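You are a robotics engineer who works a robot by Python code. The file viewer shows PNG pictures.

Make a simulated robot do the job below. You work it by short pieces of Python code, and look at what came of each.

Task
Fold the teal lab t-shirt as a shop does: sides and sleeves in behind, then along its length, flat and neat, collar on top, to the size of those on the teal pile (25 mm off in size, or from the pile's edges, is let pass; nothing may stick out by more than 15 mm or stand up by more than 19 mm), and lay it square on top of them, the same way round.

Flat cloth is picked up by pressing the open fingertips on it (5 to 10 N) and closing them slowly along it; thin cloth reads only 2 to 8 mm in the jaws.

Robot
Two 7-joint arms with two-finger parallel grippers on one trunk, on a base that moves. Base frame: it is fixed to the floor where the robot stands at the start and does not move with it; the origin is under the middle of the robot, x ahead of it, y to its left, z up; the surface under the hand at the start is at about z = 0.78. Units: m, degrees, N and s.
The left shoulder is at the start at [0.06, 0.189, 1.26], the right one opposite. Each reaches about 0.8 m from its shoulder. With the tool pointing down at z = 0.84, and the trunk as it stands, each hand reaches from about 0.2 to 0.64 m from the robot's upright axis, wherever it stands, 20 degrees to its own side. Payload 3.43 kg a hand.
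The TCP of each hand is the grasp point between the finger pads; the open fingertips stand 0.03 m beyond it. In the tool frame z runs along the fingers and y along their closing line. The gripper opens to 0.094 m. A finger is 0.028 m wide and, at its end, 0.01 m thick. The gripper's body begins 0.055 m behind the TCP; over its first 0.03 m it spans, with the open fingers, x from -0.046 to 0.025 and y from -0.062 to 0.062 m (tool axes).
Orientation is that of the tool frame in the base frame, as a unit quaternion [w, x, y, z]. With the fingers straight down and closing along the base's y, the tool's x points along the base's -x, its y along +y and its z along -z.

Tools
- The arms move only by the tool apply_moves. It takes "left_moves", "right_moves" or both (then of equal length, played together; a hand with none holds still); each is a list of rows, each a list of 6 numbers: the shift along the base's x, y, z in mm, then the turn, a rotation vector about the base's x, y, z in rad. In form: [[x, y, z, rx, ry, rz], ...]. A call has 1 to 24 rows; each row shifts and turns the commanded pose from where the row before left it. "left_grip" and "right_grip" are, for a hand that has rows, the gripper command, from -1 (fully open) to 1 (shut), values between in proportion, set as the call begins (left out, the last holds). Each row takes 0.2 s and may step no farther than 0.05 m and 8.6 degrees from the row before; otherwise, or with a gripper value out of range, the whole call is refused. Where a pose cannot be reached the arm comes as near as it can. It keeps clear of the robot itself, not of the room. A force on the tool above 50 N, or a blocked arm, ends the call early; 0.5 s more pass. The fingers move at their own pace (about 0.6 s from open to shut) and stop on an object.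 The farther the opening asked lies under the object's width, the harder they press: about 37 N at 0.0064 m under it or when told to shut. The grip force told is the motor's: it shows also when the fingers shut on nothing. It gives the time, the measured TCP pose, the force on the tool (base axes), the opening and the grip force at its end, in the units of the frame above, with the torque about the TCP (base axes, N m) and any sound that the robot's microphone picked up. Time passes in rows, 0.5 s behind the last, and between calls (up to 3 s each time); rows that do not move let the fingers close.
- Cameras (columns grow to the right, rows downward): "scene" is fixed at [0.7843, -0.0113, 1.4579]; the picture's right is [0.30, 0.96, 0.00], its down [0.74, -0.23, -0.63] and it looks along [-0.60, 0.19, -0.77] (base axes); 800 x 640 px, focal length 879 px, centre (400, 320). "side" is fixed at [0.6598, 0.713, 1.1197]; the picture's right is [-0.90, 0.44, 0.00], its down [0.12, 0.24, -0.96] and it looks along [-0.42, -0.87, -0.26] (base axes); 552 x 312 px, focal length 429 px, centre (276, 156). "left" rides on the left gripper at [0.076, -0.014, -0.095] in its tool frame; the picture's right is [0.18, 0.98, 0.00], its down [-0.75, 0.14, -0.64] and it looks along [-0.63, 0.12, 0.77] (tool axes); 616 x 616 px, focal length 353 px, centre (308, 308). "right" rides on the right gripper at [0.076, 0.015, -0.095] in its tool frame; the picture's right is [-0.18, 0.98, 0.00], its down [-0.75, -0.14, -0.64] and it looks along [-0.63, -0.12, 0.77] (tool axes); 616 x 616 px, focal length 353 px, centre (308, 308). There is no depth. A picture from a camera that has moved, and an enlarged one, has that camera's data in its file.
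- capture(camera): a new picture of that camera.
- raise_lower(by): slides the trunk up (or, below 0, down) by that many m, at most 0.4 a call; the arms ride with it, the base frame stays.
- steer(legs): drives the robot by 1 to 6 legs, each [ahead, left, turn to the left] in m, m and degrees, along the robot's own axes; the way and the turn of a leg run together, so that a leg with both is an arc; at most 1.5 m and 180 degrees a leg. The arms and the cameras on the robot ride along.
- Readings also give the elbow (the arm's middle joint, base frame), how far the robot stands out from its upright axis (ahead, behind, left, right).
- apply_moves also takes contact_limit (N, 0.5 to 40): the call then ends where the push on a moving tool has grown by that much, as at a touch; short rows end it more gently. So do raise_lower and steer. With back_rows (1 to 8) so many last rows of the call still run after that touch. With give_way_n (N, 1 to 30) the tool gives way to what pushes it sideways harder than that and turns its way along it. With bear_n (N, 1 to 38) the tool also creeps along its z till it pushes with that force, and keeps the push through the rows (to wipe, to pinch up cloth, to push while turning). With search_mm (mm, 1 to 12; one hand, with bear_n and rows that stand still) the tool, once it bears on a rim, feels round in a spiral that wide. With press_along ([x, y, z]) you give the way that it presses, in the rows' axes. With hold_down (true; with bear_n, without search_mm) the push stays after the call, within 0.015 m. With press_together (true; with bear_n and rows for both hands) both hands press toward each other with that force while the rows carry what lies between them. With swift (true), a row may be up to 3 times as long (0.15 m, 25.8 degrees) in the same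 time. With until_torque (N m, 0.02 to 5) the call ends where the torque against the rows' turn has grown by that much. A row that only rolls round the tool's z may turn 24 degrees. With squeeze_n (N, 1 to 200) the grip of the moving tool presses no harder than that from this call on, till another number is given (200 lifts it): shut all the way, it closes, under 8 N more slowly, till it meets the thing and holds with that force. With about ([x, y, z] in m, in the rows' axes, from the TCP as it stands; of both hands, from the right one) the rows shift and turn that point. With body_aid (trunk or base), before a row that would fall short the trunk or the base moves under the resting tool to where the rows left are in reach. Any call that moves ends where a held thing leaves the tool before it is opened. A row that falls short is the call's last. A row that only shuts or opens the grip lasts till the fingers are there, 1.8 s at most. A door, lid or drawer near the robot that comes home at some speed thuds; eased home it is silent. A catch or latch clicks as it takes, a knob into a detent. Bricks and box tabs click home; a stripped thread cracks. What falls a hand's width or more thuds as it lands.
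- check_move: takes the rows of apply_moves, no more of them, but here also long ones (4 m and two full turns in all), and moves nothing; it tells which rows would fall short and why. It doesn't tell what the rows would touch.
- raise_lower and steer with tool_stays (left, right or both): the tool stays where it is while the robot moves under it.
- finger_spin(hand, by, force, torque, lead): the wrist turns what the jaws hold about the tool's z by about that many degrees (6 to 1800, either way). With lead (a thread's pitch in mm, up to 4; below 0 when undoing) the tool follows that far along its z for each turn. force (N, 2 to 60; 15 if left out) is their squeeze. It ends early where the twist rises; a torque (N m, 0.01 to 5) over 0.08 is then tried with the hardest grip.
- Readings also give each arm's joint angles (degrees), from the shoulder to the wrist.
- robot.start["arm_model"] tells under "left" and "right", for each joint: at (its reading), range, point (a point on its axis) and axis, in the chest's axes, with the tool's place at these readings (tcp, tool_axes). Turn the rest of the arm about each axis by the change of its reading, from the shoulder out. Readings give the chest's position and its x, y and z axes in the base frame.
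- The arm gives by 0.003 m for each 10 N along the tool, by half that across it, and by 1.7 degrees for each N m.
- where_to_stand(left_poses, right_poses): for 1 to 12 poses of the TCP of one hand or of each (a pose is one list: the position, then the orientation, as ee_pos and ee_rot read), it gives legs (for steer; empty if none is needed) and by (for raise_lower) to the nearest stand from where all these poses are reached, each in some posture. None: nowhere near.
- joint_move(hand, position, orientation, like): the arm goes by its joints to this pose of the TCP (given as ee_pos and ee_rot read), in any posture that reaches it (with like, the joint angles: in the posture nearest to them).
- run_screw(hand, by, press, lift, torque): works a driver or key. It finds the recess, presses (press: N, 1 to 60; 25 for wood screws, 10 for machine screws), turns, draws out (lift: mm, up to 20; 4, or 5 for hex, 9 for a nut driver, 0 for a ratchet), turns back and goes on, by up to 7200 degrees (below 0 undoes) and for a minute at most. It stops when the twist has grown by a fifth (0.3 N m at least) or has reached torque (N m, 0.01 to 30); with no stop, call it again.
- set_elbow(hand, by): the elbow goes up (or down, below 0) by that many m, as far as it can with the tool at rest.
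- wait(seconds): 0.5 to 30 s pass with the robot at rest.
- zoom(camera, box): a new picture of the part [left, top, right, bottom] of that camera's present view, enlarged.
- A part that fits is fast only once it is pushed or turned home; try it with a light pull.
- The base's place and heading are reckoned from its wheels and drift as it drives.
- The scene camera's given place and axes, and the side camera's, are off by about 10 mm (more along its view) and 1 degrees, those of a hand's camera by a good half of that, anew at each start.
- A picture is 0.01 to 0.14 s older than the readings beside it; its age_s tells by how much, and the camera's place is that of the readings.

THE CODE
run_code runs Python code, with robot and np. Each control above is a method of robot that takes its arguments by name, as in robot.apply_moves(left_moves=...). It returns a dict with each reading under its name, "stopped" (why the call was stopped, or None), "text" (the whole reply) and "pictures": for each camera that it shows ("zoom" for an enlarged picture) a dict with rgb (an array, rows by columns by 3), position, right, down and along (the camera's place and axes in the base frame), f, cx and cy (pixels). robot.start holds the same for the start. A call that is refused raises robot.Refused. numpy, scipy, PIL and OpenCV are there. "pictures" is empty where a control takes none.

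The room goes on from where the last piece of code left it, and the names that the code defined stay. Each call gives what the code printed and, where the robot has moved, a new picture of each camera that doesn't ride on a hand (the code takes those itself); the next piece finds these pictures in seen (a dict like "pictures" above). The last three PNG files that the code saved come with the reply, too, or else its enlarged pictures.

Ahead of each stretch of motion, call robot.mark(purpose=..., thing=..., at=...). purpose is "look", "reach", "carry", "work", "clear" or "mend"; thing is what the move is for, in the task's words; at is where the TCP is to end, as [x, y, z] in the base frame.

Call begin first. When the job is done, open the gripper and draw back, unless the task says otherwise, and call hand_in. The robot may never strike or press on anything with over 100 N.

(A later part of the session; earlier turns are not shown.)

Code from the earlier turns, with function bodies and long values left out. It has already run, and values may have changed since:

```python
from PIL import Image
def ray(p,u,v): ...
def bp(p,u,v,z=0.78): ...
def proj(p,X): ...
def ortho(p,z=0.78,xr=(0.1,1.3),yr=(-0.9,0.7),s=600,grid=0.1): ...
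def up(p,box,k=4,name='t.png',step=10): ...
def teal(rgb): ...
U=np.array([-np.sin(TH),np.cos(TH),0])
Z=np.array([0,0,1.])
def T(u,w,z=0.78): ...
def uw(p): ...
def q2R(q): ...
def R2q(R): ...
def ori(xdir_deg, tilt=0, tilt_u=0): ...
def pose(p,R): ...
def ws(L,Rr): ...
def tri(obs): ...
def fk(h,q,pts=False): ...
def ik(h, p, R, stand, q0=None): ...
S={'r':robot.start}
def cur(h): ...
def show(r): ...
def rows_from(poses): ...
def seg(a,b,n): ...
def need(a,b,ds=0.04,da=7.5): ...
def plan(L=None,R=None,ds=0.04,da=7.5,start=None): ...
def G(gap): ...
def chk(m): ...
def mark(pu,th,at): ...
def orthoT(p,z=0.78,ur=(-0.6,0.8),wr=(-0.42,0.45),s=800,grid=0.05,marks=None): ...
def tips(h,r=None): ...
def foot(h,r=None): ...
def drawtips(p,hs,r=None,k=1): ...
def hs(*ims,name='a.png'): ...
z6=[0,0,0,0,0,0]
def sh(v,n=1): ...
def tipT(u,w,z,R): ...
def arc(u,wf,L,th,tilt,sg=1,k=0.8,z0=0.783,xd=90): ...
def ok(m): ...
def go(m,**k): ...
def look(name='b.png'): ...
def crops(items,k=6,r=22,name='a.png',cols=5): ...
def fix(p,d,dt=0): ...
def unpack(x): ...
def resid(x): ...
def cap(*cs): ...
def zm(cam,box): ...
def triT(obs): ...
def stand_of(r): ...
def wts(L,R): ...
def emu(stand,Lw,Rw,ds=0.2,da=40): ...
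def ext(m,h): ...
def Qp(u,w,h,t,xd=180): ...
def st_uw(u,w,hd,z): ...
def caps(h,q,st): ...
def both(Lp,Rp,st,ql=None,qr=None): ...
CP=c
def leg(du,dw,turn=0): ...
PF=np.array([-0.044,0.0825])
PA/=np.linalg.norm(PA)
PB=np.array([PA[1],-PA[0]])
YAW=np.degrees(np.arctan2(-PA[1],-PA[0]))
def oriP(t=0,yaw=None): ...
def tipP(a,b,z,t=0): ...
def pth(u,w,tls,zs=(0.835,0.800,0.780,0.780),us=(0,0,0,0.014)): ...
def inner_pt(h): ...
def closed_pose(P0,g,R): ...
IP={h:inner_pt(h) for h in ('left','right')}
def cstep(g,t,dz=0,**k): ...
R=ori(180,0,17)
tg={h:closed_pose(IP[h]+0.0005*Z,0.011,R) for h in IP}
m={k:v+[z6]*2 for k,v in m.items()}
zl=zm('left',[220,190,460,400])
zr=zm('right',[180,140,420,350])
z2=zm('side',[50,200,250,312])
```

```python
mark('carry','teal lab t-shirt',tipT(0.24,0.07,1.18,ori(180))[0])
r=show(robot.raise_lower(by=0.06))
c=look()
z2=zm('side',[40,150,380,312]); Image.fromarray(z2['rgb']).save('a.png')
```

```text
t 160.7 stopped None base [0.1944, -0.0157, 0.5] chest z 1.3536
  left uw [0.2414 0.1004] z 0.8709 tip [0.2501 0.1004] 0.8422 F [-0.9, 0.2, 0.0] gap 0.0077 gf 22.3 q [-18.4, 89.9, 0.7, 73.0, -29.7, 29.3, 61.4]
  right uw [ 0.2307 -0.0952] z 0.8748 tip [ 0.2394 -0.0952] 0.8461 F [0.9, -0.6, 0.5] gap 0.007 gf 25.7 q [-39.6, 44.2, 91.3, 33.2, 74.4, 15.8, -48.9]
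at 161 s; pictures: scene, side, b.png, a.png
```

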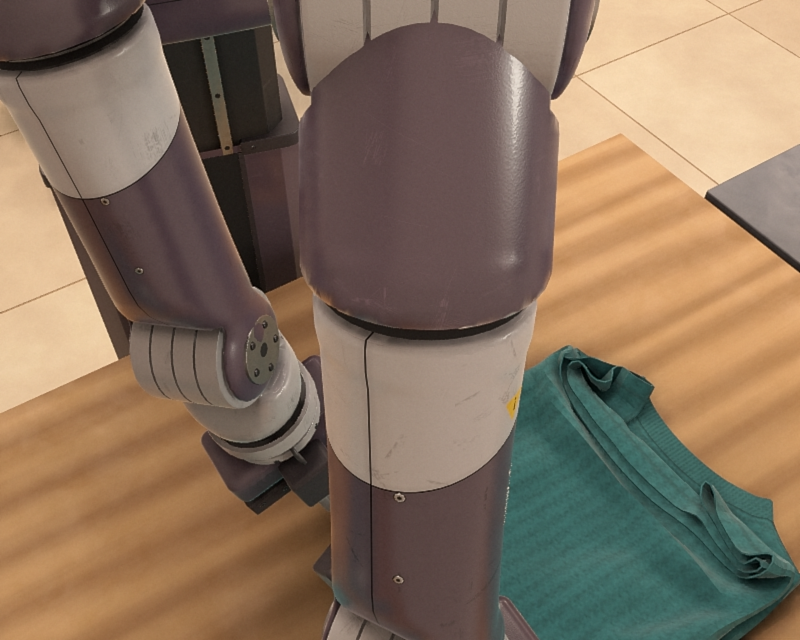

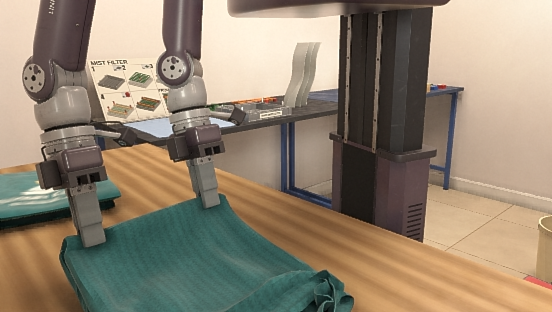

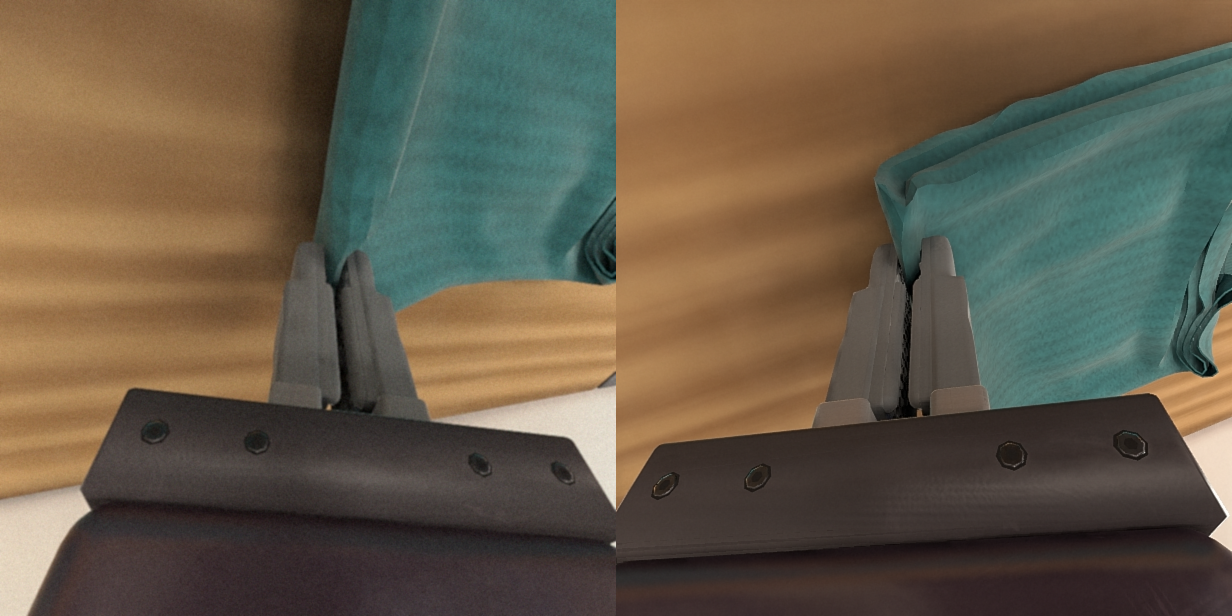

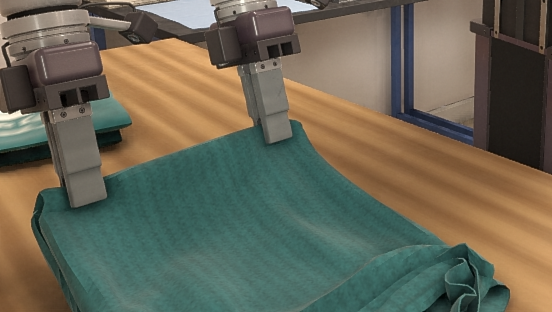

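```python
def tipof(h):
    p,R=cur(h); q=p+0.03*R.as_matrix()[:,2]; return np.r_[uw(q),q[2]]
DD=(tipof('left')-tipof('right'))/2; print(DD,(tipof('left')+tipof('right'))/2)
def pair(u,w,z,t,yaw=0,dd=None):
    d=DD if dd is None else dd
    a=np.radians(yaw); du=d[0]*np.cos(a)-d[1]*np.sin(a); dw=d[0]*np.sin(a)+d[1]*np.cos(a)
    R=oriP(t,yaw)
    return tipT(u+du,w+dw,z+d[2],R),tipT(u-du,w-dw,z-d[2],R)
def pairs(ws,**k):
    q=[pair(*w) for w in ws]; return plan([a for a,b in q],[b for a,b in q],**k)
ws=[(0.247,0.0,0.87,16),(0.255,-0.005,0.96,13),(0.262,-0.015,1.06,8),(0.268,-0.022,1.12,3),(0.268,-0.027,1.16,-2),(0.264,-0.03,1.18,-5)]
m=pairs(ws,ds=0.028); print(ok(m))
b=S['r']['robot x, y, heading']; stn=(b[0],b[1],b[2],S['r']['chest position'][2])
for w in ws: both(*pair(*w),stn,ql=S['r']['left_joint angles'],qr=S['r']['right_joint angles'])
```

```text
[ 0.0053  0.0978 -0.0019] [0.2447 0.0026 0.8441]
15 rows: right hand would fall short: row 8, 9, 10, 11, 12, 13, 14, 15 (row 8: the arm would meet the robot's body; short by 0.025 m and 1.0 degrees; no clear posture reaches the last pose from here; it does with the base 0.0 m ahead and 0.1 to the left; it does with the tool turned by [29.0, 8.0, 0.0] degrees about the base axes; with body_aid the robot looks for a place from which the rows are in reach)
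False
  L [-18.  85.   2.  79. -30.  27.  61.] 0.0 R [-40.  36.  92.  40.  73.  15. -47.] 0.0 min dist 0.177
  L [-16.  67.   2.  96. -28.  24.  58.] 0.0 R [-44.  19.  79.  72.  68.  12. -38.] 0.0 min dist 0.175
  L [-13.  49.   0. 111. -17.  24.  45.] 0.0 R [-50.  16.  46. 105.  38.  11.  -3.] 0.0 min dist 0.162
  L [-10.  39.  -2. 118.  -6.  26.  31.] 0.0 R [-55. -14.  76.  82.   4.  35.  36.] 0.0 min dist 0.173
  L [ -8.  32.  -3. 121.   4.  29.  20.] 0.0 R [-58. -16.  70.  83.  -2.  44.  44.] 0.0 min dist 0.156
  L [ -7.  29.  -4. 123.   9.  31.  14.] 0.0 R [-60. -16.  67.  84.  -5.  49.  48.] 0.0 min dist 0.146
at 161 s; pictures: scene, side
```

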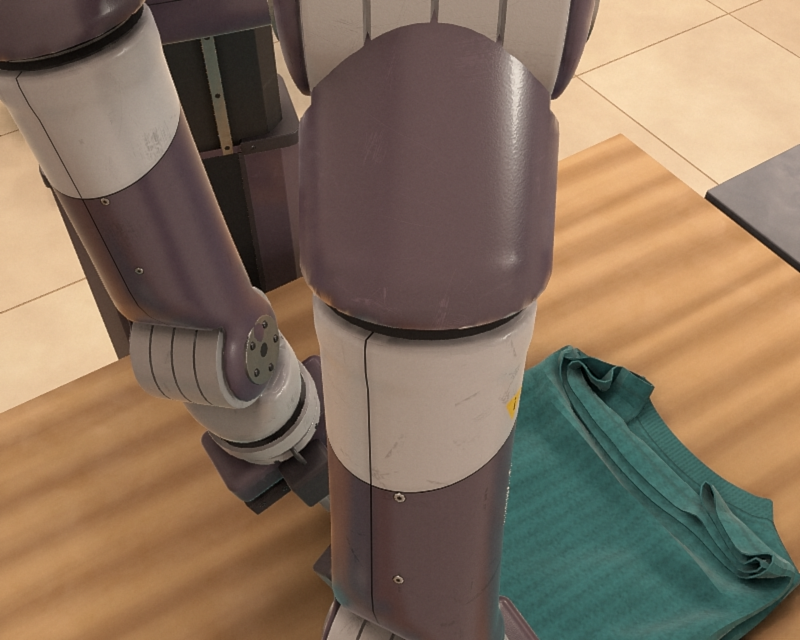

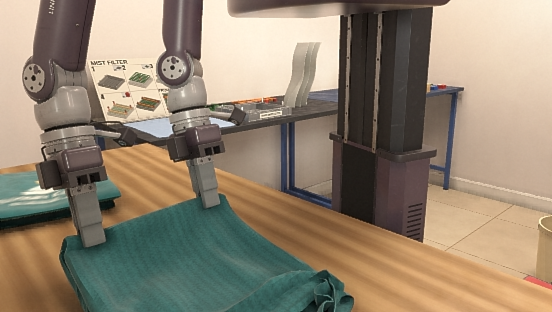

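```python
def liftws(u1,w1,t1,yaw=0,z1=1.185):
    c0=(tipof('left')+tipof('right'))/2; out=[]
    for f in (0.1,0.35,0.65,0.85,1.0):
        out.append((c0[0]+(u1-c0[0])*f,c0[1]+(w1-c0[1])*min(1,f*1.5),c0[2]+(z1-c0[2])*f,17+(t1-17)*f*f,yaw*f*f))
    return out
for a in [(0.24,0.0,0),(0.24,0.02,0),(0.22,0.01,0),(0.20,0.0,0),(0.20,0.01,0),(0.20,0.02,-5),(0.18,0.0,0),(0.16,-0.01,0),(0.16,0.0,-10),(0.2,0.0,10)]:
    print(a,end=' '); ok(pairs(liftws(*a),ds=0.03))
```

```text
(0.24, 0.0, 0) 14 rows: right hand would fall short: row 10, 11, 12, 13, 14 (row 10: the arm would meet the robot's body; short by 0.007 m and 1.0 degrees; no clear posture reaches the last pose from here; it does with the base 0.071 m ahead and 0.071 to the left; it does with the tool turned by [29.0, 8.0, 0.0] degrees about the base axes; with body_aid the robot looks for a place from which the rows are in reach)
(0.24, 0.02, 0) 14 rows: every row is in reach
(0.22, 0.01, 0) 14 rows: every row is in reach
(0.2, 0.0, 0) 14 rows: every row is in reach
(0.2, 0.01, 0) 14 rows: every row is in reach
(0.2, 0.02, -5) 14 rows: every row is in reach
(0.18, 0.0, 0) 14 rows: every row is in reach
(0.16, -0.01, 0) 14 rows: every row is in reach
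(0.16, 0.0, -10) 14 rows: every row is in reach
(0.2, 0.0, 10) 14 rows: every row is in reach
at 161 s; pictures: scene, side
```

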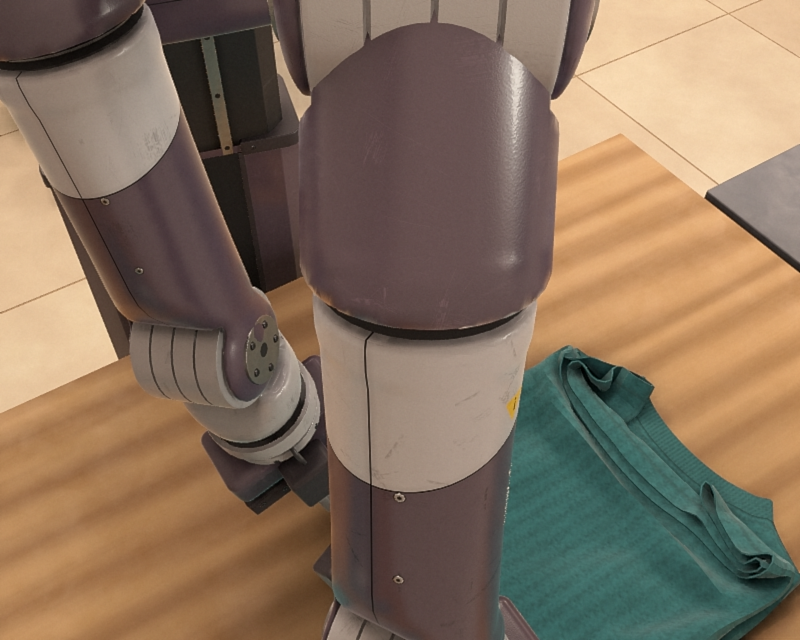

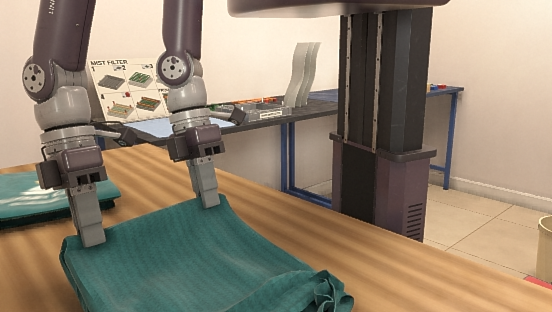

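```python
ws=liftws(0.205,0.005,-3)
SC=np.array(c['scene']['position'])
def camdist(ws,stn):
    out=[]
    for w in ws:
        q,e=ik('left',*pair(*w)[0],stn,S['r']['left_joint angles']); out.append(round(float(np.linalg.norm(caps('left',q,stn)-SC,axis=1).min()),3))
    return out
d=camdist(ws,stn); print(d); assert min(d)>0.13
mark('carry','teal lab t-shirt',pair(*ws[-1])[0][0])
r=go(pairs(ws,ds=0.026))
c=look()
```

```text
[0.258, 0.231, 0.195, 0.166, 0.159]
15 rows: every row is in reach
t 165.0 stopped None base [0.1944, -0.0157, 0.5] chest z 1.3579
  left uw [0.2116 0.1037] z 1.2134 tip [0.21   0.1037] 1.1834 F [-0.2, 0.1, -0.8] gap 0.0073 gf 21.6 q [-13.4, 30.6, 6.7, 101.7, 4.1, 39.8, 25.8]
  right uw [ 0.2018 -0.0919] z 1.2171 tip [ 0.2004 -0.092 ] 1.1871 F [0.6, -0.2, -0.3] gap 0.007 gf 25.4 q [-46.1, 20.4, 0.6, 130.2, -4.5, 30.2, 34.4]
at 165 s; pictures: scene, side, b.png
```

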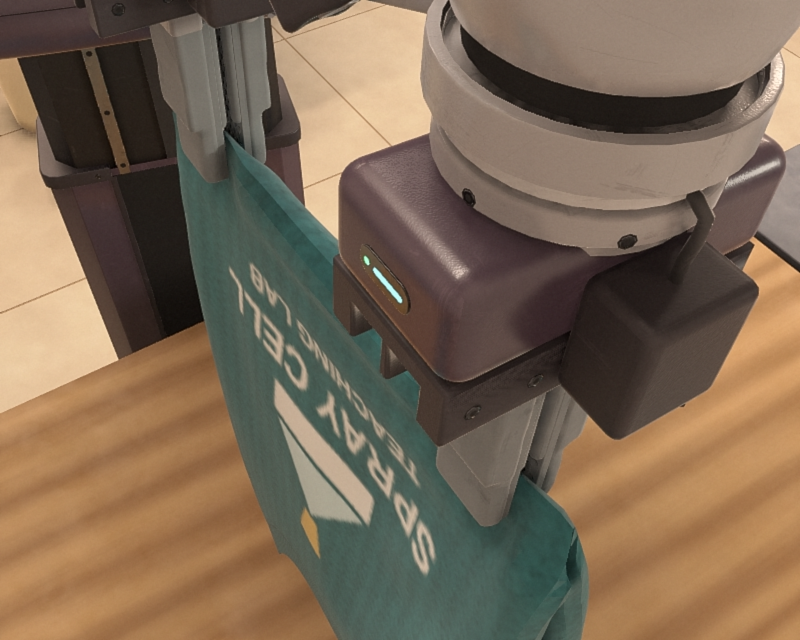

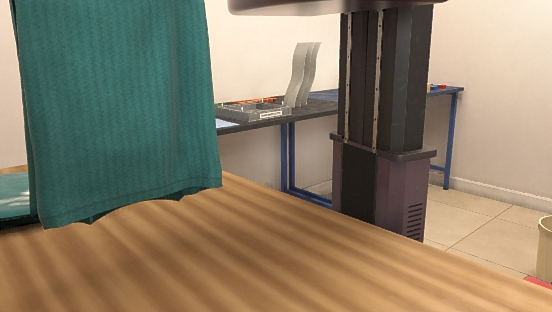

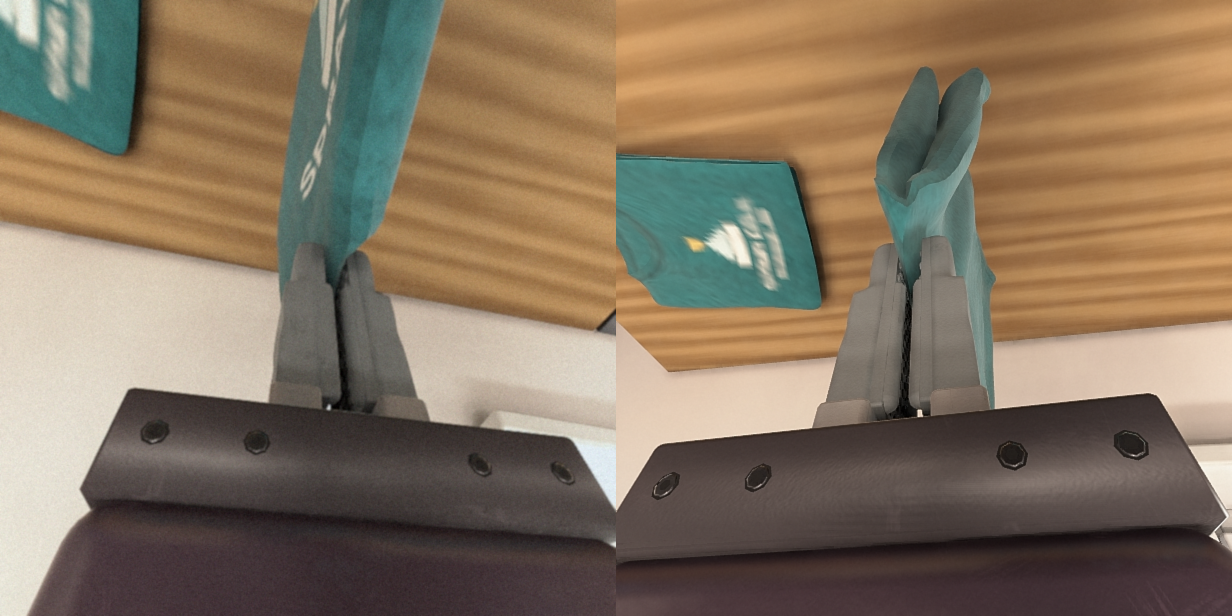

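```python
z2=zm('side',[10,130,250,265]); 
Image.fromarray(z2['rgb']).resize((1104,624),Image.BICUBIC).save('a.png')
z3=zm('right',[230,50,400,260]); z4=zm('scene',[230,440,430,640])
hs(Image.fromarray(z3['rgb']),Image.fromarray(z4['rgb']),name='b.png')
def onU(p,x,y,u0):
    d=ray(p,x,y); o=np.array(p['position']); t=(u0-uw(o)[0])/(d@U); X=o+t*d; return np.round(np.r_[uw(X),X[2]],4)
for xy in [(44,229),(222,186),(130,204),(88,224),(180,200)]: print(xy,onU(c['side'],*xy,0.21))
```

```text
(44, 229) [0.21   0.1437 0.8729]
(222, 186) [ 0.21   -0.1503  0.8626]
(130, 204) [0.21   0.022  0.8754]
(88, 224) [0.21   0.0868 0.8624]
(180, 200) [ 0.21   -0.0639  0.8589]
at 165 s; pictures: a.png, b.png
```

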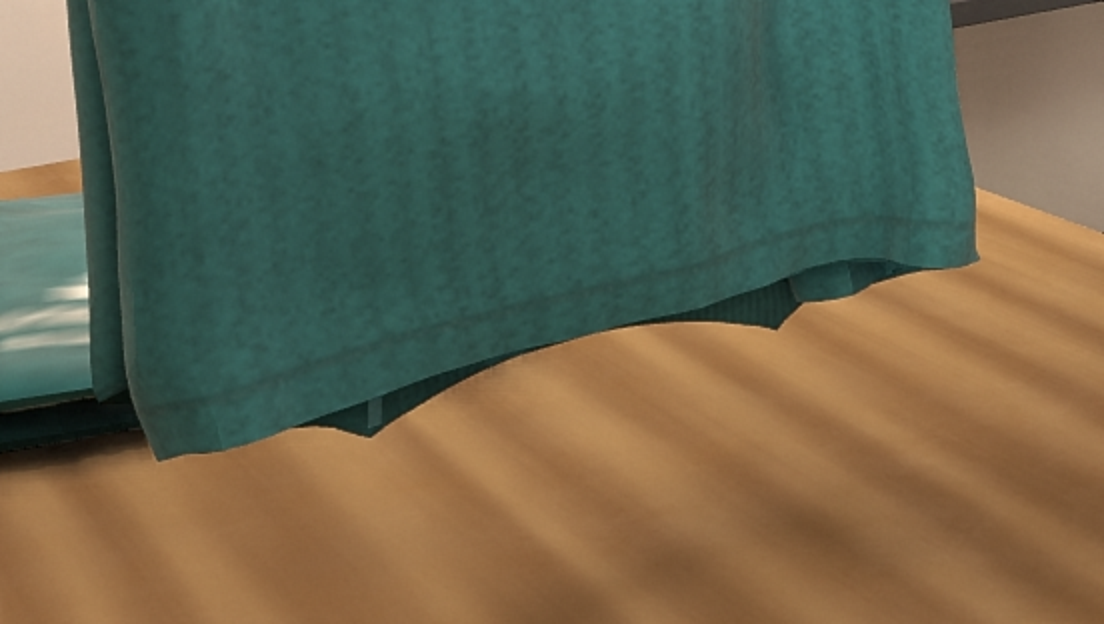

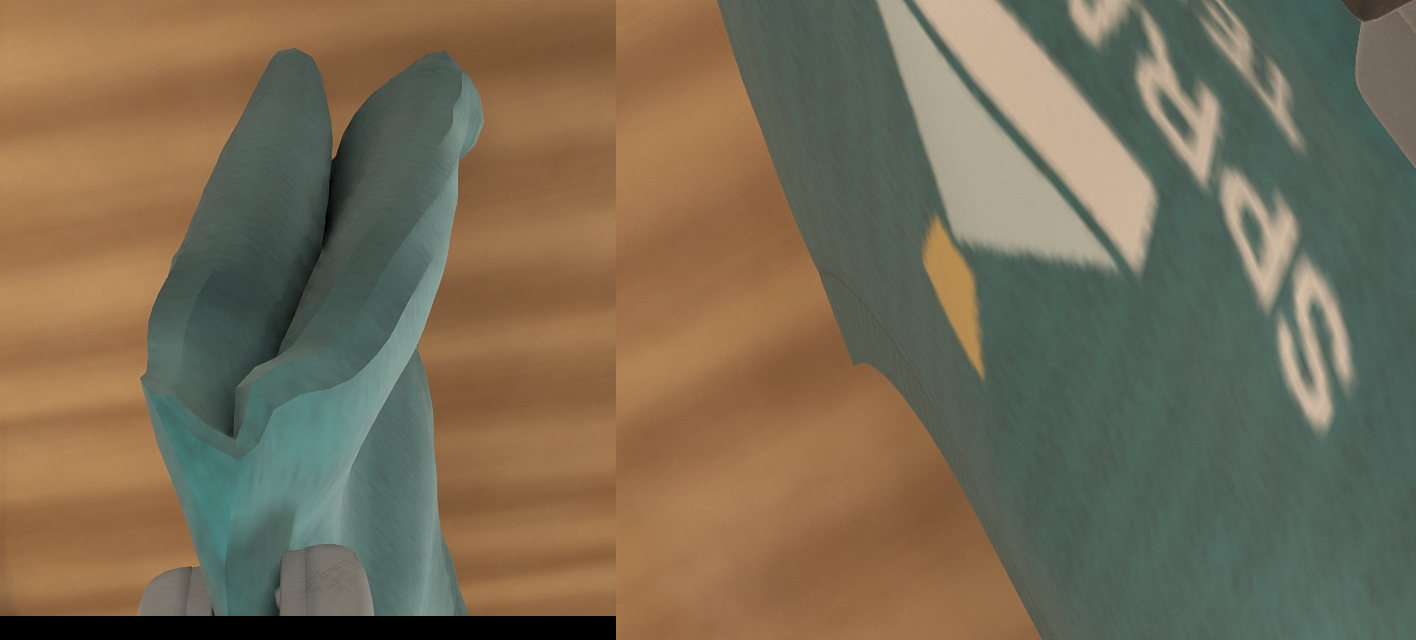

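```python
print('near collar tip',triT([(z4,238,364),(z2,778/2,329/2)]))
print('near hem corner',triT([(z3,482,120),(z2,978/2,260/2)]))
print('near shoulder?',triT([(z3,290,50),(z4,204,273)]))
pc=[tuple(PF+0.1395*PB),tuple(PF-0.1395*PB),tuple(PF-0.1395*PB+0.343*PA),tuple(PF+0.1395*PB+0.343*PA)]
zr=zm('right',[0,130,240,340]); zl=zm('left',[0,0,170,170])
ims=[orthoT(p,z=0.81,ur=(-0.43,0.02),wr=(-0.16,0.26),s=1400,grid=0.05,marks=[pc]) for p in (zr,zl)]
hs(*ims,name='a.png')
try:
    orthoT(CP['right'],z=0.81,ur=(-0.43,0.02),wr=(-0.16,0.26),s=1800,grid=0.05,marks=[pc]).save('b.png')
except Exception as e: print(e)
```

```text
near collar tip (array([ 0.1794, -0.0789]), np.float64(0.8442), [0.0002, 0.0002])
near hem corner (array([ 0.2632, -0.1055]), np.float64(0.8866), [0.0073, 0.0073])
near shoulder? (array([ 0.19  , -0.1232]), np.float64(0.8032), [0.0011, 0.0011])
at 165 s; pictures: a.png, b.png
```

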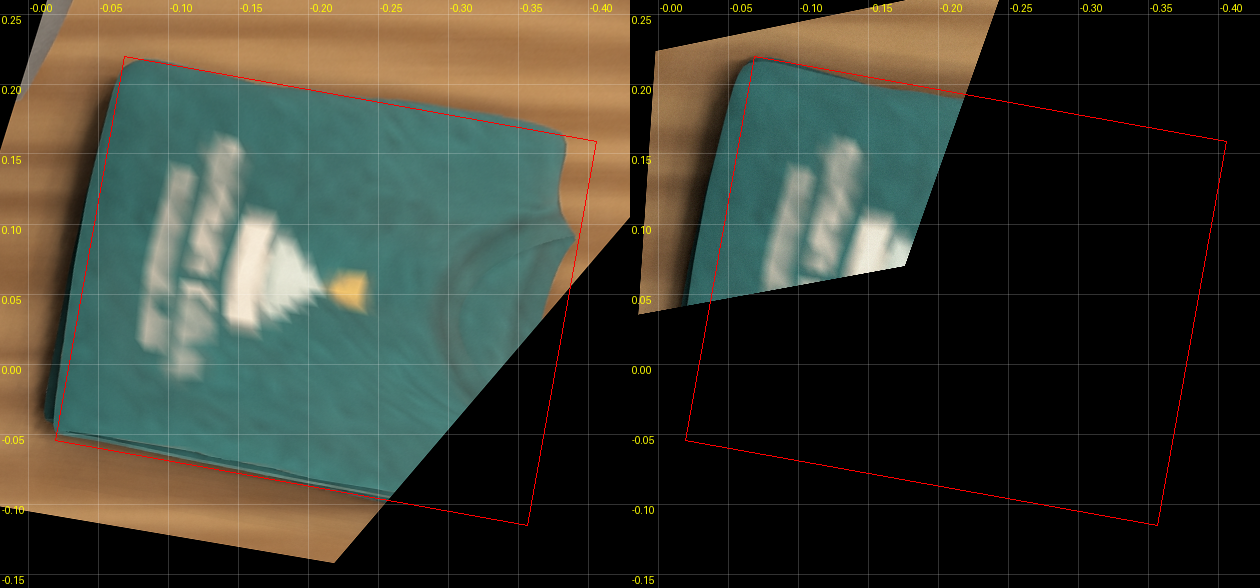

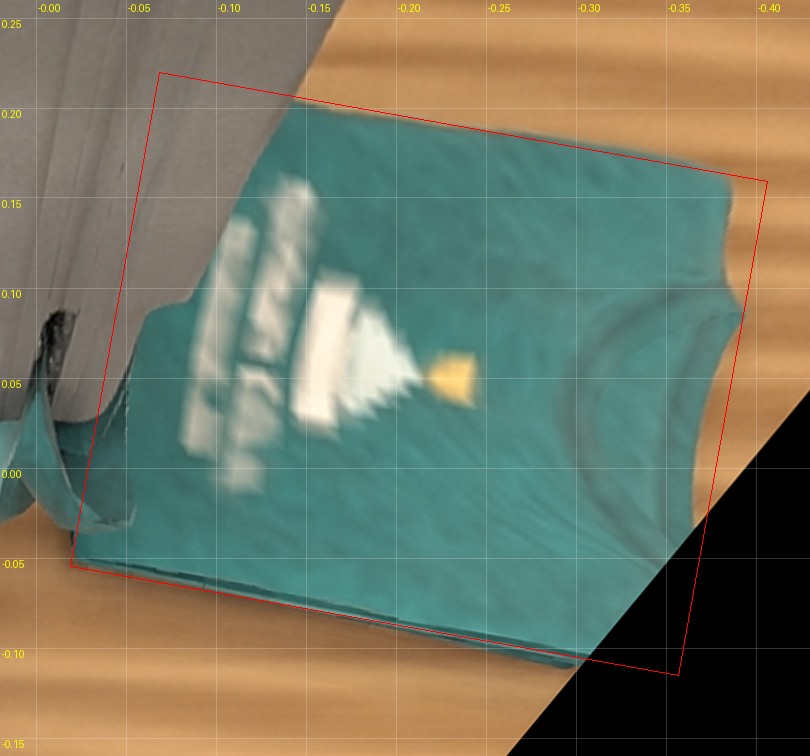

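```python
b=S['r']['robot x, y, heading']; bu=uw(np.array([b[0],b[1],0])); zc=S['r']['chest position'][2]; stn=(b[0],b[1],b[2],zc); print(bu,zc)
def pw(a,z,t,bb=0.002):
    q=PF+a*PA+bb*PB; return (q[0],q[1],z,t,YAW)
ST1=np.array([-0.15,-0.365]); d=ST1-bu
e=pw(0.425,1.185,-22); e=(e[0]-d[0],e[1]-d[1])+e[2:]; print(e)
s0=(0.205,0.005,1.185,-3,0)
def carry(n=12):
    out=[]
    for i in range(1,n+1):
        f=0.5-0.5*np.cos(np.pi*i/n); w=[s0[j]+(e[j]-s0[j])*f for j in range(5)]
        w[1]-=0.028*np.sin(np.pi*f); out.append(tuple(w))
    return out
ws=carry(); m=pairs(ws,ds=0.048); ok(m); print(camdist(ws,stn))
def emup(st,ws):
    q=[pair(*w) for w in ws]; return emu(st_uw(st[0],st[1],b[2],zc),[x for x,y in q],[y for x,y in q])
emup(ST1,[pw(0.425,1.185,-22),pw(0.425,1.135,-22),pw(0.36,1.10,-22),pw(0.30,1.07,-22),pw(0.22,1.0,-22)])
emup(ST1-0.09*PA,[pw(0.30,1.07,-22),pw(0.22,1.0,-22),pw(0.14,0.93,-22)])
emup(ST1-0.18*PA,[pw(0.20,1.0,-22),pw(0.14,0.93,-22),pw(0.05,0.86,-25),pw(0.0,0.825,-28),pw(-0.02,0.82,-28)])
print(ST1-0.18*PA)
```

```text
[ 0.2548 -0.3614] 1.3579
(np.float64(-0.05784087699640034), np.float64(0.012827794439605633), 1.185, -22, np.float64(10.197205571091251))
12 rows: every row is in reach
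[0.158, 0.154, 0.145, 0.138, 0.133, 0.125, 0.12, 0.12, 0.114, 0.121, 0.118, 0.121]
6 rows: every row is in reach
4 rows: left hand would fall short: row 4 (row 4: the arm would meet the other arm; short by 0.049 m and 0.0 degrees; another posture of the arm reaches the last pose; with body_aid the robot looks for a place from which the rows are in reach)
6 rows: left hand would fall short: row 4 (row 4: the arm would meet the other arm; short by 0.088 m and 2.0 degrees; another posture of the arm reaches the last pose; with body_aid the robot looks for a place from which the rows are in reach)
[ 0.0272 -0.3331]
at 165 s; pictures: scene, side
```

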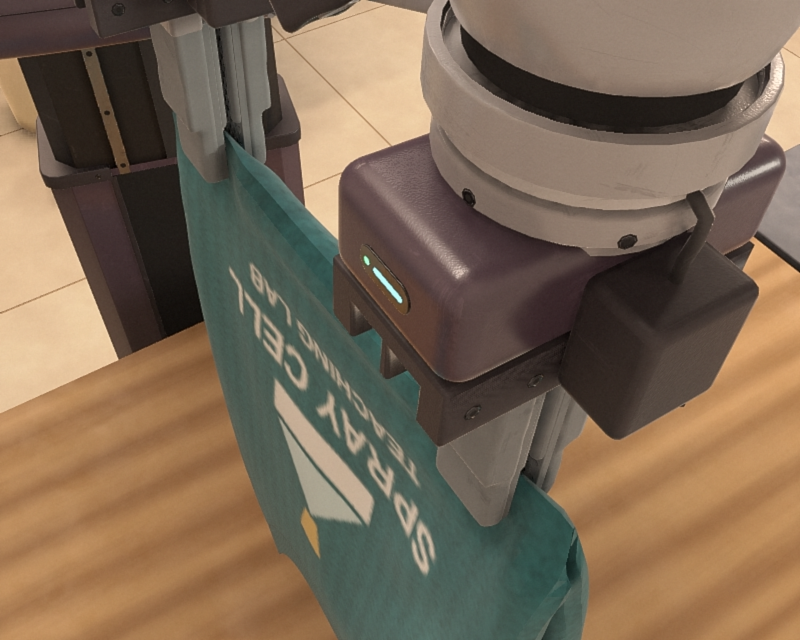

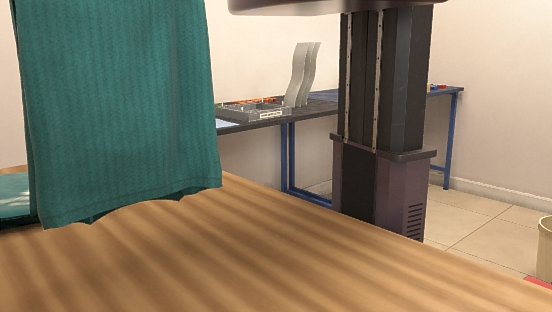

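```python
import io,contextlib
def q_emup(st,ws,z=None,ds=0.06,da=10):
    q=[pair(*w) for w in ws]; f=io.StringIO()
    with contextlib.redirect_stdout(f):
        try: o=emu(st_uw(st[0],st[1],b[2],z or zc),[x for x,y in q],[y for x,y in q],ds=ds,da=da)
        except Exception as ex: return 'ERR '+str(ex)[:60]
    return 'ok' if o else f.getvalue()[:130].strip()
for su in (0.03,0.08,0.13,0.18):
    for t in (-10,-20,-30):
        a0=(0.425-(su+0.15)/0.984)
        print(su,t,q_emup((su,-0.335),[pw(a0+0.0,1.0,-20),pw(0.10,0.91,t),pw(0.05,0.86,t),pw(0.0,0.825,t),pw(-0.02,0.82,t)]))
```

```text
0.03 -10 14 rows: left hand would fall short: row 11 (row 11: the arm would meet the other arm; short by 0.025 m and 0.0 degrees; another p
0.03 -20 14 rows: left hand would fall short: row 10 (row 10: the arm would meet the other arm; short by 0.025 m and 0.0 degrees; another p
0.03 -30 14 rows: left hand would fall short: row 9 (row 9: the arm would meet the other arm; short by 0.021 m and 1.0 degrees; another pos
0.08 -10 14 rows: left hand would fall short: row 13 (row 13: the arm would meet the other arm; short by 0.022 m and 0.0 degrees; another p
0.08 -20 14 rows: left hand would fall short: row 12 (row 12: the arm would meet the other arm; short by 0.022 m and 0.0 degrees; another p
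0.08 -30 14 rows: left hand would fall short: row 11 (row 11: the arm would meet the other arm; short by 0.025 m and 0.0 degrees; another p
0.13 -10 13 rows: left hand would fall short: row 7, 8, 9, 10, 11, 12 (row 7: joint 6 at its end (1 is at the shoulder); short by 0.012 m a
0.13 -20 ok
0.13 -30 ok
0.18 -10 13 rows: left hand would fall short: row 7, 8, 9, 10, 11, 12, 13 (row 7: joint 6 at its end (1 is at the shoulder); short by 0.045
0.18 -20 13 rows: left hand would fall short: row 7, 8, 9, 10, 11, 12, 13 (row 7: joint 6 at its end (1 is at the shoulder); short by 0.044
0.18 -30 13 rows: left hand would fall short: row 7, 8, 9, 10, 11, 12, 13 (row 7: joint 6 at its end (1 is at the shoulder); short by 0.024
at 165 s; pictures: scene, side
```

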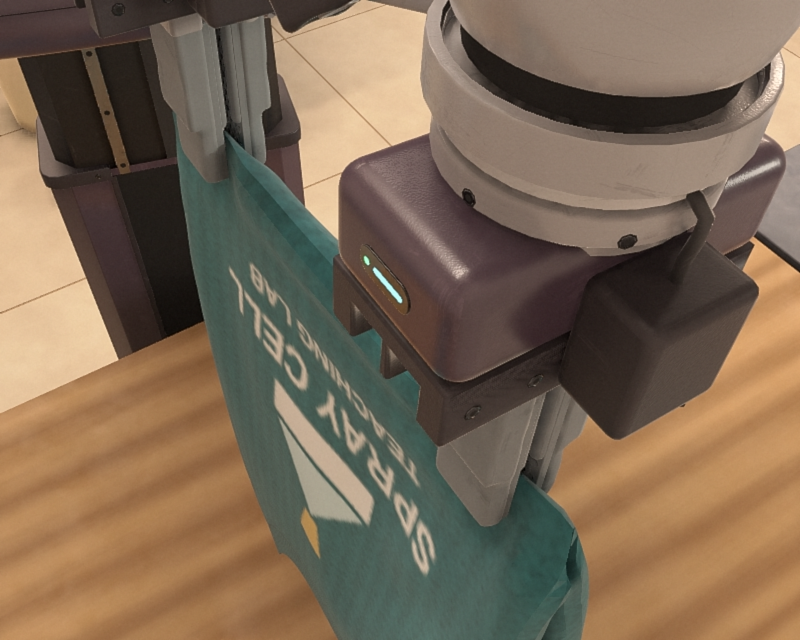

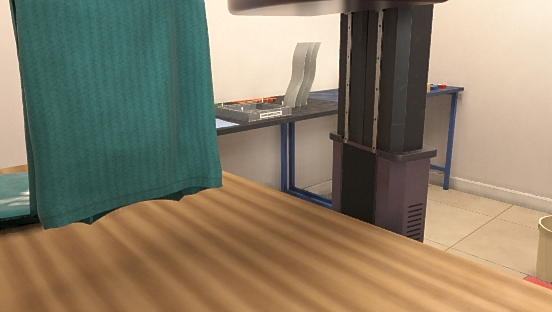

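```python
print(q_emup(ST1,[pw(0.425,1.185,-22),pw(0.425,1.135,-22),pw(0.385,1.112,-22),pw(0.345,1.095,-22),pw(0.31,1.07,-22),pw(0.28,1.04,-22)]))
print(q_emup((-0.01,-0.35),[pw(0.28,1.04,-22),pw(0.14,0.915,-24)]))
print(q_emup((0.135,-0.335),[pw(0.14,0.915,-24),pw(0.05,0.84,-28),pw(0.0,0.825,-30),pw(-0.02,0.82,-30)]))
def carry(n=13):
    out=[]
    for i in range(1,n+1):
        f=0.5-0.5*np.cos(np.pi*i/n); w=[s0[j]+(e[j]-s0[j])*f for j in range(5)]
        w[1]-=0.036*np.sin(np.pi*f**1.2); out.append(tuple(w))
    return out
ws=carry(); m=pairs(ws,ds=0.048); print(camdist(ws,stn))
mark('carry','teal lab t-shirt',pair(*pw(0.425,1.185,-22))[0][0])
r=go(m)
c=look()
```

```text
ok
10 rows: left hand would fall short: row 10 (row 10: the arm would meet the other arm; short by 0.013 m and 0.0 degrees; another p
11 rows: left hand would fall short: row 7, 8, 9 (row 7: the arm is stretched; short by 0.023 m and 1.0 degrees; another posture o
[0.158, 0.156, 0.146, 0.142, 0.138, 0.134, 0.131, 0.131, 0.12, 0.122, 0.121, 0.118, 0.121]
13 rows: every row is in reach
t 169.1 stopped None base [0.1944, -0.0157, 0.5] chest z 1.3544
  left uw [-0.0582  0.1113] z 1.2115 tip [-0.0692  0.1094] 1.1836 F [0.0, 0.1, -0.5] gap 0.0073 gf 20.5 q [-31.2, 64.0, -9.6, 61.2, 21.8, 52.8, 25.2]
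  right uw [-0.0345 -0.083 ] z 1.2145 tip [-0.0456 -0.0849] 1.1867 F [0.6, 0.1, -1.9] gap 0.007 gf 25.7 q [-12.9, 12.9, 14.0, 127.8, -40.7, 35.0, 43.1]
at 172 s; pictures: scene, side, b.png
```

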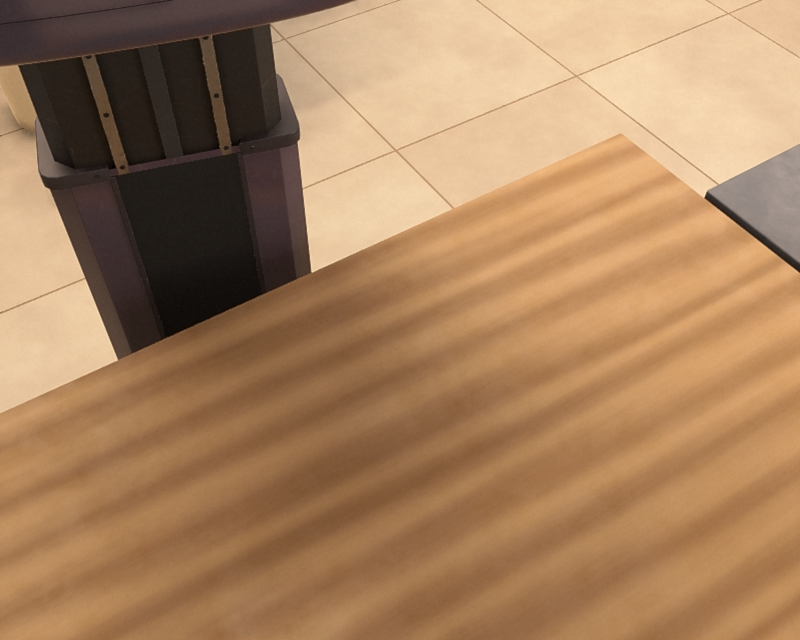

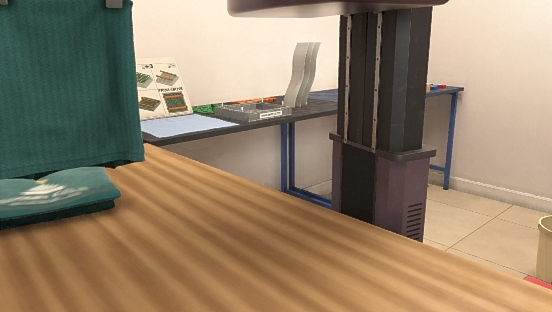

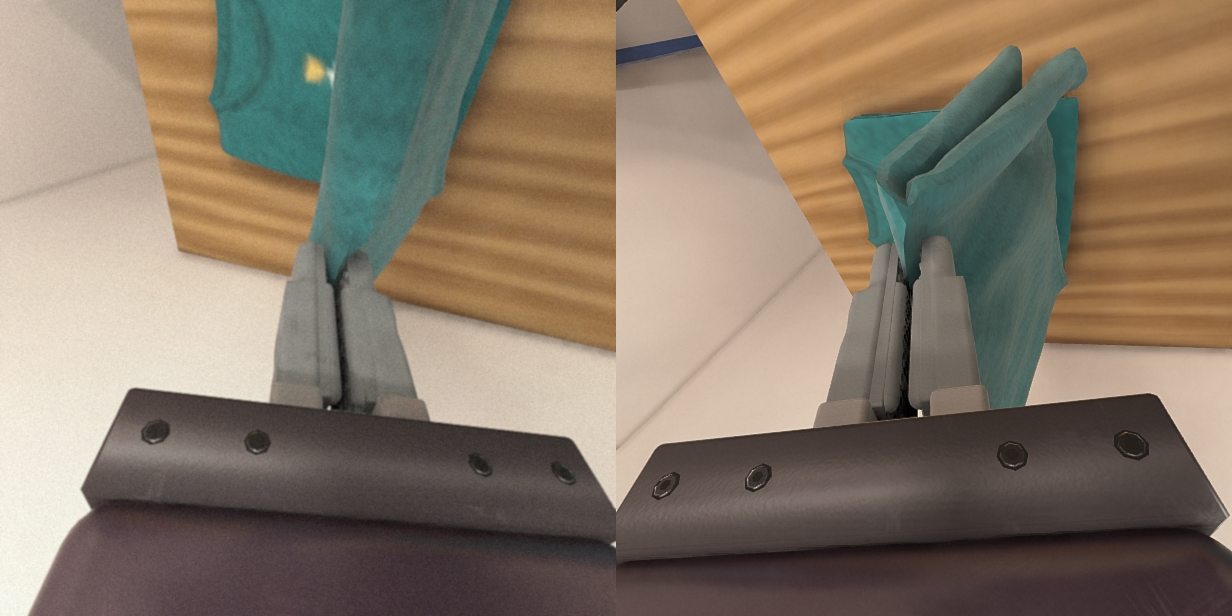

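```python
def ab(X):
    q=uw(X)-PF; return np.round([q@PA,q@PB],4)
PILE1=dict(c)
for k,xy in [('left',(222,150)),('left',(209,101)),('right',(230,121)),('right',(227,160)),('right',(461,99))]:
    print(k,xy,ab(bp(c[k],*xy,z=0.81)))
print('blue bar',uw(bp(c['right'],80,42,z=0.15)),uw(bp(c['right'],2,58,z=0.15)))
print('table corner',uw(bp(c['left'],178,250,z=0.78)), uw(bp(c['right'],62,0,z=0.78)))
print(S['r']['stands out'])
b=S['r']['robot x, y, heading']; bu=uw(np.array([b[0],b[1],0]))
r=show(robot.steer(legs=[leg(*(ST1-bu))]))
c=look()
print(ab(cur('left')[0]+0.03*cur('left')[1].as_matrix()[:,2]),ab(cur('right')[0]+0.03*cur('right')[1].as_matrix()[:,2]))
z2=zm('side',[0,0,300,250]); Image.fromarray(z2['rgb']).save('a.png')
```

```text
left (222, 150) [0.3084 0.1369]
left (209, 101) [0.3325 0.0742]
right (230, 121) [ 0.313  -0.1405]
right (227, 160) [ 0.3402 -0.0851]
right (461, 99) [-0.0028 -0.1373]
blue bar [-1.2792 -0.4431] [-1.7336 -0.5399]
table corner [-0.5331  0.3843] [-0.5454 -0.3324]
[0.59, 0.25, 0.28, 0.27]
t 178.4 stopped None base [0.3026, -0.4056, 0.7] chest z 1.3546
  left uw [-0.4593  0.112 ] z 1.2107 tip [-0.4703  0.1102] 1.1828 F [0.2, -0.1, -0.5] gap 0.0073 gf 20.1 q [-31.2, 64.0, -9.6, 61.3, 21.8, 52.7, 25.1]
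  right uw [-0.4373 -0.0823] z 1.2138 tip [-0.4484 -0.0841] 1.186 F [0.1, -0.3, -1.7] gap 0.007 gf 25.4 q [-12.9, 12.9, 14.0, 127.8, -40.7, 35.0, 43.1]
[0.4147 0.1027] [ 0.4275 -0.0924]
at 181 s; pictures: scene, side, b.png, a.png
```

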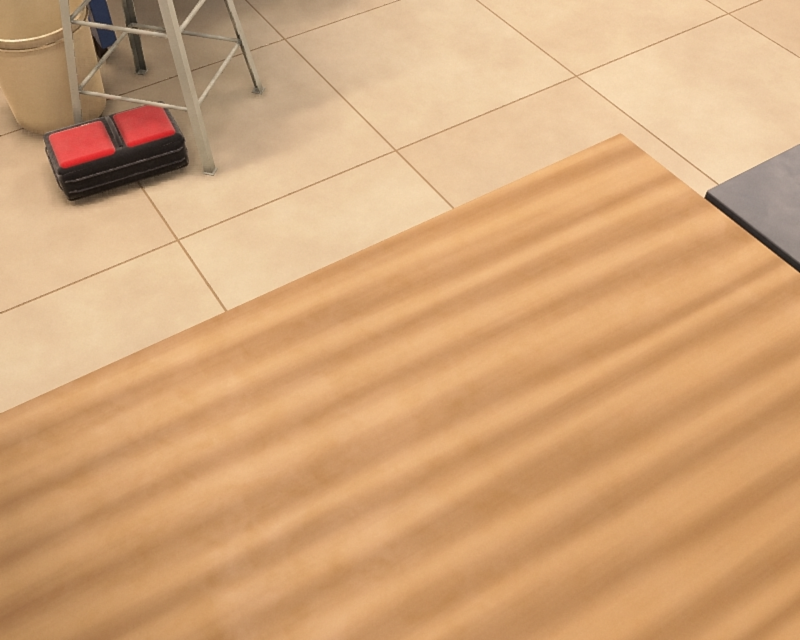

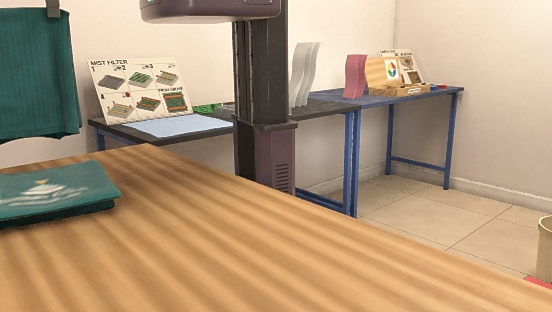

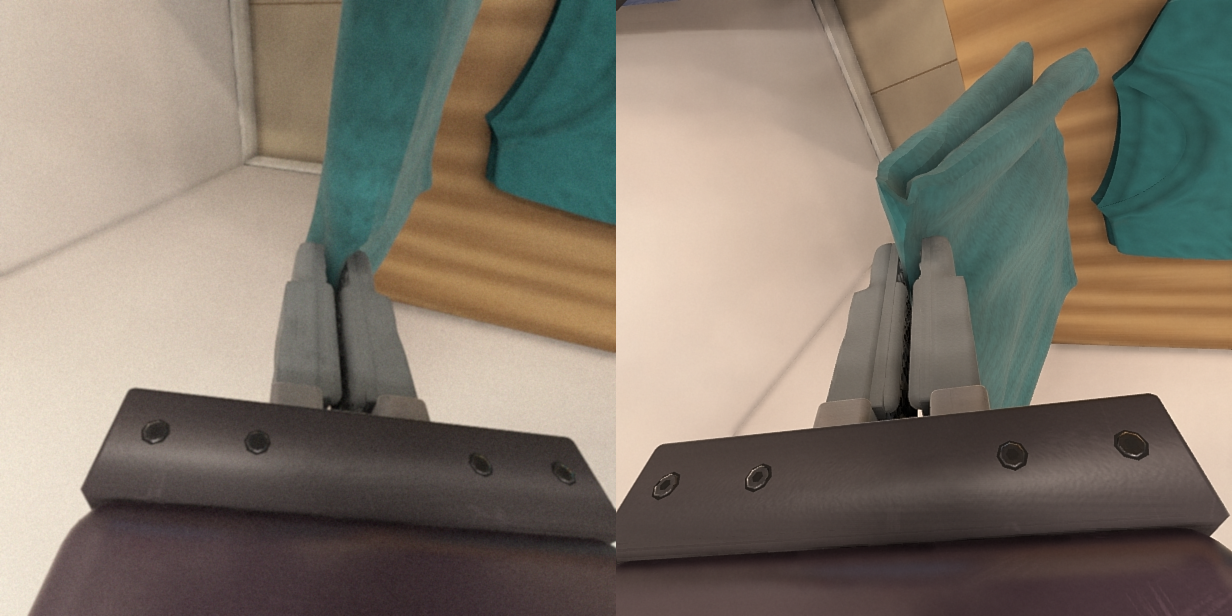

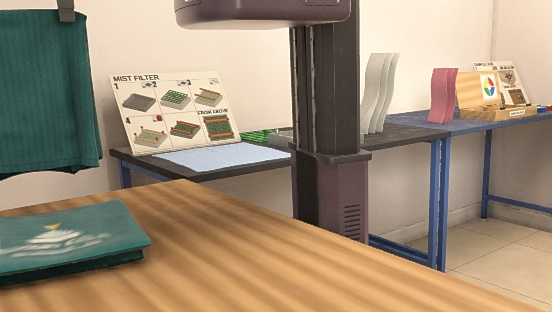

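```python
for k,xy in [('left',(486,116)),('left',(488,176)),('right',(497,79)),('right',(476,201)),('right',(497,247))]:
    print(k,xy,ab(bp(c[k],*xy,z=0.81)))
print('far tip L',(lambda t:(ab(t[0]),t[0][2],t[1]))(tri([(c['left'],491,118),(PILE1['left'],209,101)])))
print('near tip R',(lambda t:(ab(t[0]),t[0][2],t[1]))(tri([(c['right'],499,79),(PILE1['right'],227,160)])))
print('far hem corner',(lambda t:(ab(t[0]),t[0][2],t[1]))(tri([(c['left'],431,187),(c['right'],461,283)])))
b=S['r']['robot x, y, heading']; bu=uw(np.array([b[0],b[1],0])); zc=S['r']['chest position'][2]; print(bu,zc)
print(q_emup(bu,[pw(0.42,1.135,-22),pw(0.385,1.112,-22),pw(0.345,1.095,-22),pw(0.31,1.07,-22),pw(0.28,1.04,-22)]))
for st in [(0.0,-0.345),(0.015,-0.345),(0.03,-0.34)]:
    print(st,q_emup(st,[pw(0.28,1.04,-22),pw(0.14,0.915,-22)]))
for z in (zc,1.31,1.27):
  for st in [(0.135,-0.335),(0.16,-0.335)]:
    print(z,st,q_emup(st,[pw(0.14,0.915,-22),pw(0.05,0.84,-26),pw(0.0,0.825,-30),pw(-0.02,0.82,-30)],z=z))
```

```text
left (486, 116) [0.3566 0.0718]
left (488, 176) [0.3236 0.1311]
right (497, 79) [ 0.3577 -0.0816]
right (476, 201) [0.3614 0.0566]
right (497, 247) [0.3262 0.1249]
far tip L (array([0.3483, 0.0774]), np.float64(0.7871), [0.0027, 0.0027])
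near tip R (array([ 0.3555, -0.078 ]), np.float64(0.7901), [0.0005, 0.0005])
far hem corner (array([0.3746, 0.1469]), np.float64(0.8707), [0.0083, 0.0083])
[-0.1498 -0.3634] 1.3546
ok
(0.0, -0.345) ok
(0.015, -0.345) ok
(0.03, -0.34) ok
1.3546 (0.135, -0.335) 9 rows: left hand would fall short: row 5, 6, 7 (row 5: joint 6 at its end (1 is at the shoulder); short by 0.044 m and 0.0 degree
1.3546 (0.16, -0.335) 9 rows: left hand would fall short: row 4, 5, 6, 7, 8, 9 (row 4: joint 6 at its end (1 is at the shoulder); short by 0.028 m and 0
1.31 (0.135, -0.335) 8 rows: left hand would fall short: row 4, 8 (row 4: joint 6 at its end (1 is at the shoulder); short by 0.008 m and 0.0 degrees;
1.31 (0.16, -0.335) 8 rows: left hand would fall short: row 4, 5, 6 (row 4: joint 6 at its end (1 is at the shoulder); short by 0.048 m and 0.0 degree
1.27 (0.135, -0.335) ok
1.27 (0.16, -0.335) 8 rows: left hand would fall short: row 4 (row 4: joint 6 at its end (1 is at the shoulder); short by 0.024 m and 0.0 degrees; ano
at 181 s; pictures: scene, side
```

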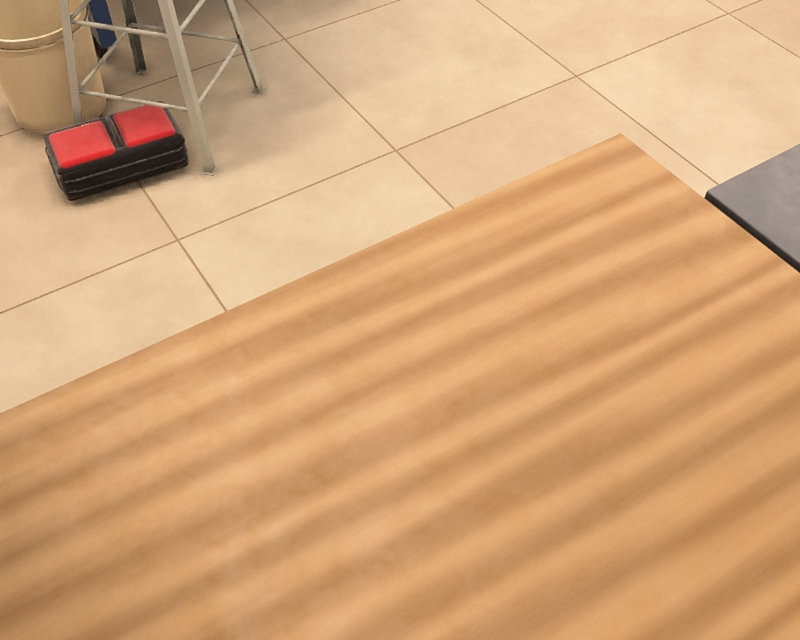

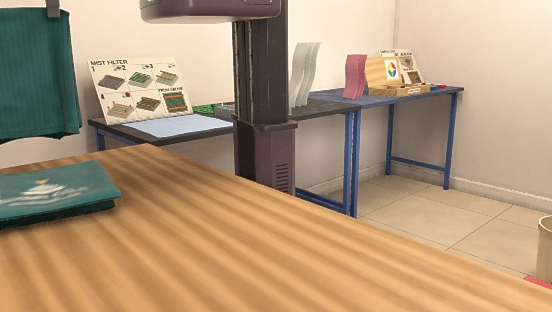

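```python
z=1.29
print(q_emup(bu,[pw(0.42,1.12,-22),pw(0.385,1.102,-22),pw(0.355,1.09,-22),pw(0.325,1.065,-22),pw(0.295,1.035,-22)],z=z))
for st in [(-0.01,-0.345),(0.005,-0.345),(0.02,-0.34)]:
    print(st,q_emup(st,[pw(0.295,1.035,-22),pw(0.15,0.91,-24)],z=z))
for st in [(0.105,-0.335),(0.12,-0.335),(0.135,-0.335),(0.15,-0.335)]:
  for t in (-24,-30):
    print(z,st,t,q_emup(st,[pw(0.15,0.91,t),pw(0.06,0.84,t),pw(0.01,0.83,t),pw(-0.01,0.825,t)],z=z))
```

```text
ok
(-0.01, -0.345) ok
(0.005, -0.345) ok
(0.02, -0.34) ok
1.29 (0.105, -0.335) -24 8 rows: left hand would fall short: row 8 (row 8: the arm would meet the other arm; short by 0.012 m and 0.0 degrees; another post
1.29 (0.105, -0.335) -30 8 rows: left hand would fall short: row 7 (row 7: the arm would meet the other arm; short by 0.018 m and 0.0 degrees; another post
1.29 (0.12, -0.335) -24 ok
1.29 (0.12, -0.335) -30 ok
1.29 (0.135, -0.335) -24 ok
1.29 (0.135, -0.335) -30 ok
1.29 (0.15, -0.335) -24 8 rows: left hand would fall short: row 4, 5 (row 4: joint 6 at its end (1 is at the shoulder); short by 0.03 m and 0.0 degrees; a
1.29 (0.15, -0.335) -30 8 rows: left hand would fall short: row 4 (row 4: the arm is stretched; short by 0.007 m and 0.0 degrees; another posture of the a
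at 181 s; pictures: scene, side
```

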